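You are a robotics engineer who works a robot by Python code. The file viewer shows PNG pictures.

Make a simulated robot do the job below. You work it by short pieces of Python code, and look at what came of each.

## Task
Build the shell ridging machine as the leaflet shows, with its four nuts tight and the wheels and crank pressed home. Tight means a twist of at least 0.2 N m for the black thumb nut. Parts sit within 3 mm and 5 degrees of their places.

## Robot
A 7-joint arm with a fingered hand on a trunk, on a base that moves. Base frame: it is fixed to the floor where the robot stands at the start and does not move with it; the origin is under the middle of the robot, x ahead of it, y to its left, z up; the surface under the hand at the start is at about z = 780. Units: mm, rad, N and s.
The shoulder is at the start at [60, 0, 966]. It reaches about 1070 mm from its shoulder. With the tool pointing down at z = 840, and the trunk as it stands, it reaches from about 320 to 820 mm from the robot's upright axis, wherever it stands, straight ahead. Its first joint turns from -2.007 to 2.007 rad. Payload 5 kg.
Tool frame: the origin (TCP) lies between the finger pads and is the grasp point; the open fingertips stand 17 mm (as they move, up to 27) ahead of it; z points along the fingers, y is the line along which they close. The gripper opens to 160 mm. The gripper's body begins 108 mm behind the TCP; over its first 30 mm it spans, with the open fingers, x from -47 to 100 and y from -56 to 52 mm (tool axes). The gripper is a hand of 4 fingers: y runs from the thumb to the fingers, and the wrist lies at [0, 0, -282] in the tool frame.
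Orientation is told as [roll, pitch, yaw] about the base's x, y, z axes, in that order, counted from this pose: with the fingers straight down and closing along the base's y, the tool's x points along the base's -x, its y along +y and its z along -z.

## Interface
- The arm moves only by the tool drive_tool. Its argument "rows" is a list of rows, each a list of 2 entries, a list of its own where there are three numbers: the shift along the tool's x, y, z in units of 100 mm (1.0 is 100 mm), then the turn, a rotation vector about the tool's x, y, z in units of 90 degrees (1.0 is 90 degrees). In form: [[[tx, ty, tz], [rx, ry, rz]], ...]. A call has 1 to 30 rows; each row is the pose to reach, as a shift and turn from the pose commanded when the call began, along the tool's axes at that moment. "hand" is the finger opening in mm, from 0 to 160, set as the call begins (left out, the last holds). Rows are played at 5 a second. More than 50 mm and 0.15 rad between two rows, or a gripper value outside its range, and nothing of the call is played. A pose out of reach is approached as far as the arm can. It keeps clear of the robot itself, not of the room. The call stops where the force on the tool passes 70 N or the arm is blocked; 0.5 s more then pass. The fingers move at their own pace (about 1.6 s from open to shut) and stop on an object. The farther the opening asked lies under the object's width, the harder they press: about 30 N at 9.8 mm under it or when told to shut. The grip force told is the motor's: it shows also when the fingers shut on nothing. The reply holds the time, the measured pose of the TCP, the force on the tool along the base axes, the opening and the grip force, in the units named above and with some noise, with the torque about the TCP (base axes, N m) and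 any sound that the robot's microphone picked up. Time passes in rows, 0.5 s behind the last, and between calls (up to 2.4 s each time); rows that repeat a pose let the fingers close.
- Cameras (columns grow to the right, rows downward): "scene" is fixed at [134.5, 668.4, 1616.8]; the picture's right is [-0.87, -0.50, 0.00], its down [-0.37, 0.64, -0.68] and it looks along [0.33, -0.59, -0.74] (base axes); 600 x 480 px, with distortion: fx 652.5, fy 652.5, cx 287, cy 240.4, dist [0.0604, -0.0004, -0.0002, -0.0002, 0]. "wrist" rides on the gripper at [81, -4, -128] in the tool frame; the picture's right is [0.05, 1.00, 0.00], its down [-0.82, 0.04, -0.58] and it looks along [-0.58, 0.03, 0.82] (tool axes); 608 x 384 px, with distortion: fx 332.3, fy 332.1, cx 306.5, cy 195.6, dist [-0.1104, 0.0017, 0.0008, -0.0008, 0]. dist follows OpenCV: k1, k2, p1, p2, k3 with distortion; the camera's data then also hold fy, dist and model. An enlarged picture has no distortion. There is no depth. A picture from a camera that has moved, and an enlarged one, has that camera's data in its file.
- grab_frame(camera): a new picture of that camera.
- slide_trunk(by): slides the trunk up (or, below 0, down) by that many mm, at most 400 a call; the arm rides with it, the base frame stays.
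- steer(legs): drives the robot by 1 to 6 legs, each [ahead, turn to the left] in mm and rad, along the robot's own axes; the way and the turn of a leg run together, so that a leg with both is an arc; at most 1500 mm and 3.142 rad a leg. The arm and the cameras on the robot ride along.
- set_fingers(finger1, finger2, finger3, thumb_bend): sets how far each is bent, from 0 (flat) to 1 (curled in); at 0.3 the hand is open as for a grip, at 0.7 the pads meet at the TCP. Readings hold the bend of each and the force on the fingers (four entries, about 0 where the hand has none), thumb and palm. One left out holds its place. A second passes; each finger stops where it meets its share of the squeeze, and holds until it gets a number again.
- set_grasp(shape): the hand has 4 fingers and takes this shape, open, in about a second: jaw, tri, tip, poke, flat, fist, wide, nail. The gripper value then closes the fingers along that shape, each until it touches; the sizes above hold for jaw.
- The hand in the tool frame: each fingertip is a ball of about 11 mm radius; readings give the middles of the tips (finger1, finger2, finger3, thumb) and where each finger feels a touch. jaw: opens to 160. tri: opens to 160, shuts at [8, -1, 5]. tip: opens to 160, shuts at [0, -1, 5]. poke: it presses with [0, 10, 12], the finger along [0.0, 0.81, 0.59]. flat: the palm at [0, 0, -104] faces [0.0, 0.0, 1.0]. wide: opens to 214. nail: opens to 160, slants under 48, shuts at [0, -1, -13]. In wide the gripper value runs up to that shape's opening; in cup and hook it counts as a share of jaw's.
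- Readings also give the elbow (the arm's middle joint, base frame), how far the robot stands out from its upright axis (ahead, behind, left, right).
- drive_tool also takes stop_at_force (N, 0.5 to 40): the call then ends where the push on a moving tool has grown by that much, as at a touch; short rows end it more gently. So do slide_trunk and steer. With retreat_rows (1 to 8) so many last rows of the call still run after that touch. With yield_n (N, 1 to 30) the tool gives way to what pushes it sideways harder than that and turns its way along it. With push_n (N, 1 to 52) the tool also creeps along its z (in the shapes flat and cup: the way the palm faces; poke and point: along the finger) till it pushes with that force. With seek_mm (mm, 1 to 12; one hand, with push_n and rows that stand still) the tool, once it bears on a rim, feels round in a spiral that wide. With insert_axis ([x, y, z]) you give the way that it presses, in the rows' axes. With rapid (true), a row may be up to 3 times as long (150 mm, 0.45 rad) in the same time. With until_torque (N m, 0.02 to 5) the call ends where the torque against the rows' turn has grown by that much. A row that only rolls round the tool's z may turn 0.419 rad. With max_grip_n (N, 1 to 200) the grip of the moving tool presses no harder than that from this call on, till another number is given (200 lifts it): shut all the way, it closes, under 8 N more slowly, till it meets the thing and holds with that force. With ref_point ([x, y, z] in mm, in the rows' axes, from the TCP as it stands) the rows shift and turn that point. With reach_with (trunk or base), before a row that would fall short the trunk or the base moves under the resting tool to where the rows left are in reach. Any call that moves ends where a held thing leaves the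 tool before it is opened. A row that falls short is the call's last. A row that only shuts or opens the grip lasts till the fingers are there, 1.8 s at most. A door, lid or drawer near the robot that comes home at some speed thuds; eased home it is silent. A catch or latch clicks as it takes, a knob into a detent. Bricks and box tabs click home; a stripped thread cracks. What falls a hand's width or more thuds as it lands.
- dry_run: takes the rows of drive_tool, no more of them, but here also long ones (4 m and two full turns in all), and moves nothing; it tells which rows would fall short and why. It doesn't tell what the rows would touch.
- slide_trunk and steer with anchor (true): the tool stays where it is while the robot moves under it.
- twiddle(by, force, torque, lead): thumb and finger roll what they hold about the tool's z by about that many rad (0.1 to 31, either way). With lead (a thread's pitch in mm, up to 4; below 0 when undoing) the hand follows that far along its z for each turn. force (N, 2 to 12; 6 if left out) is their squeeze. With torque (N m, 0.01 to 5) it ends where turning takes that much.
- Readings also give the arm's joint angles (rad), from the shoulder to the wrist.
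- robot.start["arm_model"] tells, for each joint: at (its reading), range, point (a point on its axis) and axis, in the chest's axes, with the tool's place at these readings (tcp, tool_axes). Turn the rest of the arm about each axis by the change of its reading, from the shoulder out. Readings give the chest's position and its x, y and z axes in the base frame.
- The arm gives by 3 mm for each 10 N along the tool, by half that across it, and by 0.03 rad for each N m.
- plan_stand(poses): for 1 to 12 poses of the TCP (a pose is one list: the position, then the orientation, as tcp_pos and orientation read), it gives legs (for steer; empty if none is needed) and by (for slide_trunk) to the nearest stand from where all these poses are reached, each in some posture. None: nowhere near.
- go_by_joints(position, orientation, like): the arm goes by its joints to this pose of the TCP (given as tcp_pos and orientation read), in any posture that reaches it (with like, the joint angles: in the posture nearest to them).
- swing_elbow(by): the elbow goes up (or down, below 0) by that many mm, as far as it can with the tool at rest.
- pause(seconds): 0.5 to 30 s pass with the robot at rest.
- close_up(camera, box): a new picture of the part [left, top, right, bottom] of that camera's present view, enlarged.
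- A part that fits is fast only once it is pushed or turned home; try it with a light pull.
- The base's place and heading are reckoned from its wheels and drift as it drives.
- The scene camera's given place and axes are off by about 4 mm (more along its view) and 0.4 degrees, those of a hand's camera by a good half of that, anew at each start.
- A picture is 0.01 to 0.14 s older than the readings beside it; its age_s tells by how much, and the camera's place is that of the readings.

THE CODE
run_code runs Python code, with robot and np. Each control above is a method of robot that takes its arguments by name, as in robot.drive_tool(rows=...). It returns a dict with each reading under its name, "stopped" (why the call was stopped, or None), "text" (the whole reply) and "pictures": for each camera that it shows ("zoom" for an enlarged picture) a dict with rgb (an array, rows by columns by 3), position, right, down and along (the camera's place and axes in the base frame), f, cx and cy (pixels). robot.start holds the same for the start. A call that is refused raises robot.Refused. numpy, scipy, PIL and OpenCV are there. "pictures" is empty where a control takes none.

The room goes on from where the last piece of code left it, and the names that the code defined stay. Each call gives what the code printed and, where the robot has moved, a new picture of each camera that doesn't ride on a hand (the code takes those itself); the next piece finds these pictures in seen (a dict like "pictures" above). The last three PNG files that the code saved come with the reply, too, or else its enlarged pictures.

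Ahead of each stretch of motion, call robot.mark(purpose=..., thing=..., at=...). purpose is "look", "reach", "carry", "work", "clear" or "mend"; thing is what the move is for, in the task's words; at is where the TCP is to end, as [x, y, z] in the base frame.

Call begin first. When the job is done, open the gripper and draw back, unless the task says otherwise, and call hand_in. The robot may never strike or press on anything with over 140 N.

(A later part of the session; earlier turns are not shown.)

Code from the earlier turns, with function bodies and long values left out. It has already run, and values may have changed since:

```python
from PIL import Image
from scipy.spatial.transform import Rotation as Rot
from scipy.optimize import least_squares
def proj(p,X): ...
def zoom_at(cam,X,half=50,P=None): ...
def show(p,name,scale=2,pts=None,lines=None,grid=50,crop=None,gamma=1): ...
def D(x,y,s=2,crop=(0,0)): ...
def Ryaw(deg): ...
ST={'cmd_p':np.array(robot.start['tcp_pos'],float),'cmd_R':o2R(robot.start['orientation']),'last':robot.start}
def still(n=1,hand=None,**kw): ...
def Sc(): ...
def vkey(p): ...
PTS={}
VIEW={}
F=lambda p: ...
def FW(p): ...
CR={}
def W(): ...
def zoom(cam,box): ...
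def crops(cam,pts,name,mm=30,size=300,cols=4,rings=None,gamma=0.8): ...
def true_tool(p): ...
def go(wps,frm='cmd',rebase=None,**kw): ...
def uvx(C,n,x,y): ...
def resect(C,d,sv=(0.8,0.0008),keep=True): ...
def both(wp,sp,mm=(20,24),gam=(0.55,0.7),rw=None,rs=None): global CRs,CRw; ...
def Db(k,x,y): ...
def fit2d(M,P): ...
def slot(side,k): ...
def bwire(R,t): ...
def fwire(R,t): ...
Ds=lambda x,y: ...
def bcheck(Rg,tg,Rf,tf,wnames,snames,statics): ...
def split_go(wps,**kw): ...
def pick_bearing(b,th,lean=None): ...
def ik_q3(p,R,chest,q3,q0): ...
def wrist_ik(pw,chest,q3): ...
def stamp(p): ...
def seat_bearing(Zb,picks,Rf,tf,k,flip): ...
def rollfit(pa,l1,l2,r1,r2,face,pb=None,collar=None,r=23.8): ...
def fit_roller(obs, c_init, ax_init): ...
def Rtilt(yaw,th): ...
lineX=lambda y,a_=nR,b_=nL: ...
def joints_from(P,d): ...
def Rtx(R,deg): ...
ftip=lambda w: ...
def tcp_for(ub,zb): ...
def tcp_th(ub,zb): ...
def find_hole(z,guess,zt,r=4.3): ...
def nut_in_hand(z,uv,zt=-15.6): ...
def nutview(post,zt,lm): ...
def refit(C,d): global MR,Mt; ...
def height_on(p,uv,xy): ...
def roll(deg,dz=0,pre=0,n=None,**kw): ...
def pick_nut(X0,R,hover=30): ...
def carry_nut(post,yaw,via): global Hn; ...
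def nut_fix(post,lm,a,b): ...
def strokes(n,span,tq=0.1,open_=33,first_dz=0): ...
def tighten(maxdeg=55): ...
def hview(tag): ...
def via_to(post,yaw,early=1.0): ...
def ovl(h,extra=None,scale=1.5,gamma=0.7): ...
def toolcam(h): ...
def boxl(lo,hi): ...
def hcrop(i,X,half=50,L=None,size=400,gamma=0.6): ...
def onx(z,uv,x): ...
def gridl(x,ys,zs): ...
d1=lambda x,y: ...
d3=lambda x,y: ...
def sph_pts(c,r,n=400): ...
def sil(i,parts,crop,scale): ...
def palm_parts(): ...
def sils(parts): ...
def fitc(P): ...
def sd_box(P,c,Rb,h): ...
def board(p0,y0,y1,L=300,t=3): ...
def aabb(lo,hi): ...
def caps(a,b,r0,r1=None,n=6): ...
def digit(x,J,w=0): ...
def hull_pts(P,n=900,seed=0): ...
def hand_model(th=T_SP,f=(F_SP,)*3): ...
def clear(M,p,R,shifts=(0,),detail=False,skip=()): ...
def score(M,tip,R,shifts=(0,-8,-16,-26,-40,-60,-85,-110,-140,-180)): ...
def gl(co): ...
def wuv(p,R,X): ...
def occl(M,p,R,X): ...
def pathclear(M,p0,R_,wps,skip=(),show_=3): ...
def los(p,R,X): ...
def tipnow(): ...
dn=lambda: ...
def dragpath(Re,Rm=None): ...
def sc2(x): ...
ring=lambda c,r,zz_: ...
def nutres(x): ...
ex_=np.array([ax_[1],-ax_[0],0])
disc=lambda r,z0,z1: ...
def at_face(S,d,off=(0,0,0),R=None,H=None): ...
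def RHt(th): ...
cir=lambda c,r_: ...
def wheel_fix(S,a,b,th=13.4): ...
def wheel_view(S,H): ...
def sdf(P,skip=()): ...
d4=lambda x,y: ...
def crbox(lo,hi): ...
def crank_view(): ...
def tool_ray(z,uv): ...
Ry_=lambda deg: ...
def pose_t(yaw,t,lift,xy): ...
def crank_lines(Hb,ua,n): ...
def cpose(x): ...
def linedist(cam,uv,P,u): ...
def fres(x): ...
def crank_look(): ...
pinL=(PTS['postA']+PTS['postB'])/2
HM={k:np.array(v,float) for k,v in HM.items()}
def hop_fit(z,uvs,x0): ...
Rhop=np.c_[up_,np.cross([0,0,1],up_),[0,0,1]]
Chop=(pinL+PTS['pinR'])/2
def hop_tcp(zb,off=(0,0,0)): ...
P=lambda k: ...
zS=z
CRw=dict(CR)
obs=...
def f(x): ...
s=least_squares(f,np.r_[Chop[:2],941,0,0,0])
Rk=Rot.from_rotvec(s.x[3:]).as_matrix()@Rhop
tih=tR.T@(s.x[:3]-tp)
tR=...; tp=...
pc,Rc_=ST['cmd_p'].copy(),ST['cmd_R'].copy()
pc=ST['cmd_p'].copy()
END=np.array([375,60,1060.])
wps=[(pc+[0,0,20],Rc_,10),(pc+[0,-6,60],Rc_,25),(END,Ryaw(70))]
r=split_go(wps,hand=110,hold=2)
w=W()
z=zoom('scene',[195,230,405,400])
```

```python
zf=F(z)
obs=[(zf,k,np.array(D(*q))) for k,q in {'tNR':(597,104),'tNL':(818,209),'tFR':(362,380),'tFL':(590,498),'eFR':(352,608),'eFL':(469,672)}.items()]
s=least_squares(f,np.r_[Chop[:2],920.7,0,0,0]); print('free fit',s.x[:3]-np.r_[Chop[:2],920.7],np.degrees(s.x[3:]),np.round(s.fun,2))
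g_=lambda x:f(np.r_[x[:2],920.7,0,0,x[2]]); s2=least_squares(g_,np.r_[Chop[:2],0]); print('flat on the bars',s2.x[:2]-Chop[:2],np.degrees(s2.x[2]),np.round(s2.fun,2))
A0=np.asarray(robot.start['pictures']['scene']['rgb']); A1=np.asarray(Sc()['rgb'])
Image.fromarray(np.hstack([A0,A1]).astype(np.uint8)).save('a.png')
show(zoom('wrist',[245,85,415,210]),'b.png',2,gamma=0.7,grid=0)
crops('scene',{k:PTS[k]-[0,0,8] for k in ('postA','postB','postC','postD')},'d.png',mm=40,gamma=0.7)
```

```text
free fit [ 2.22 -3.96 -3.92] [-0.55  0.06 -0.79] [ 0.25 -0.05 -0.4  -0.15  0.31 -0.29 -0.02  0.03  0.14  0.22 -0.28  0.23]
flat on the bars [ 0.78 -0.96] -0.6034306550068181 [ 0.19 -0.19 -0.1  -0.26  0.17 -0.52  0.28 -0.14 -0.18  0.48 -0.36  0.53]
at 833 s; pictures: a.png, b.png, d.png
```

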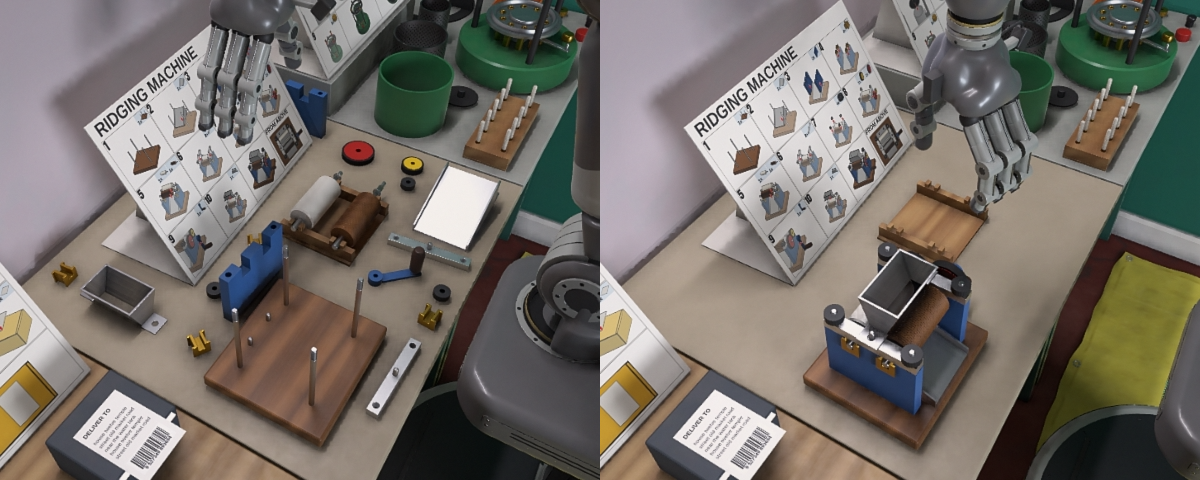

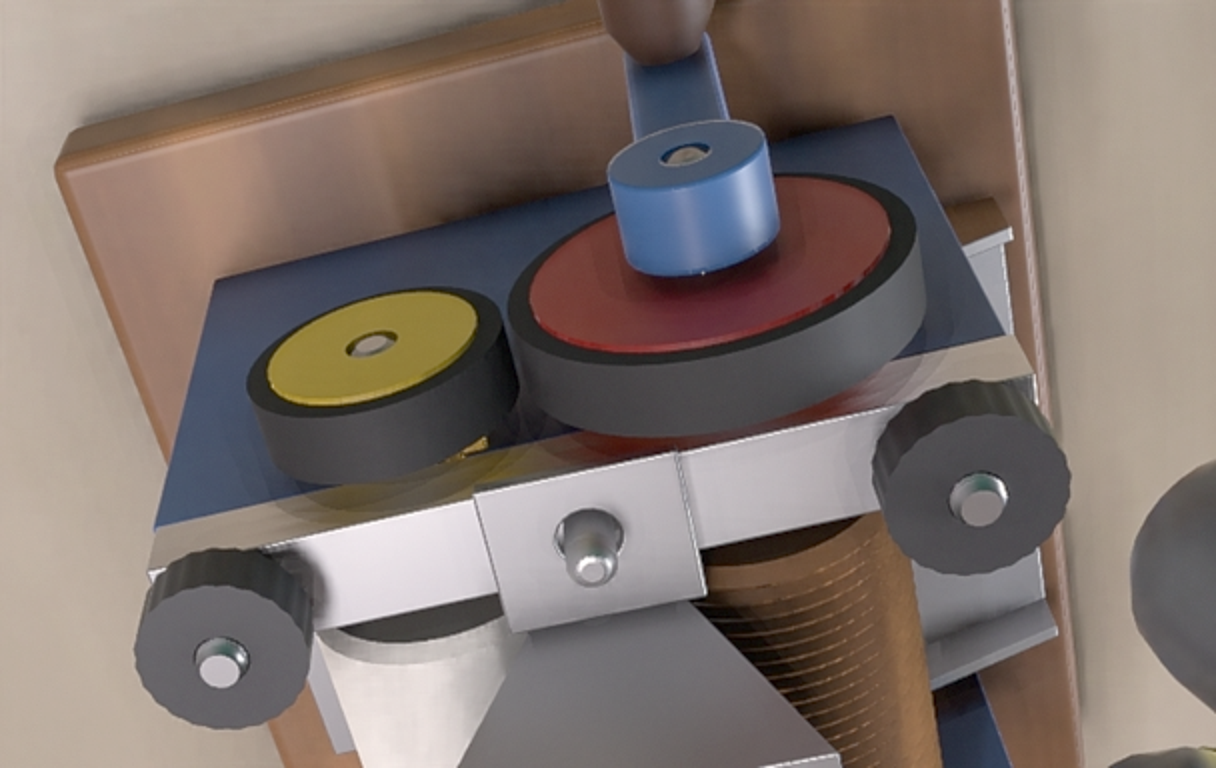

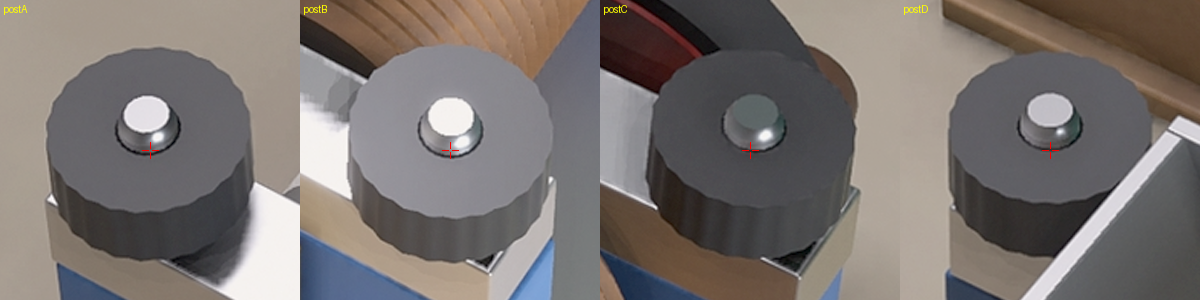

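Request:
hand_in()

```text
Handed in.
```

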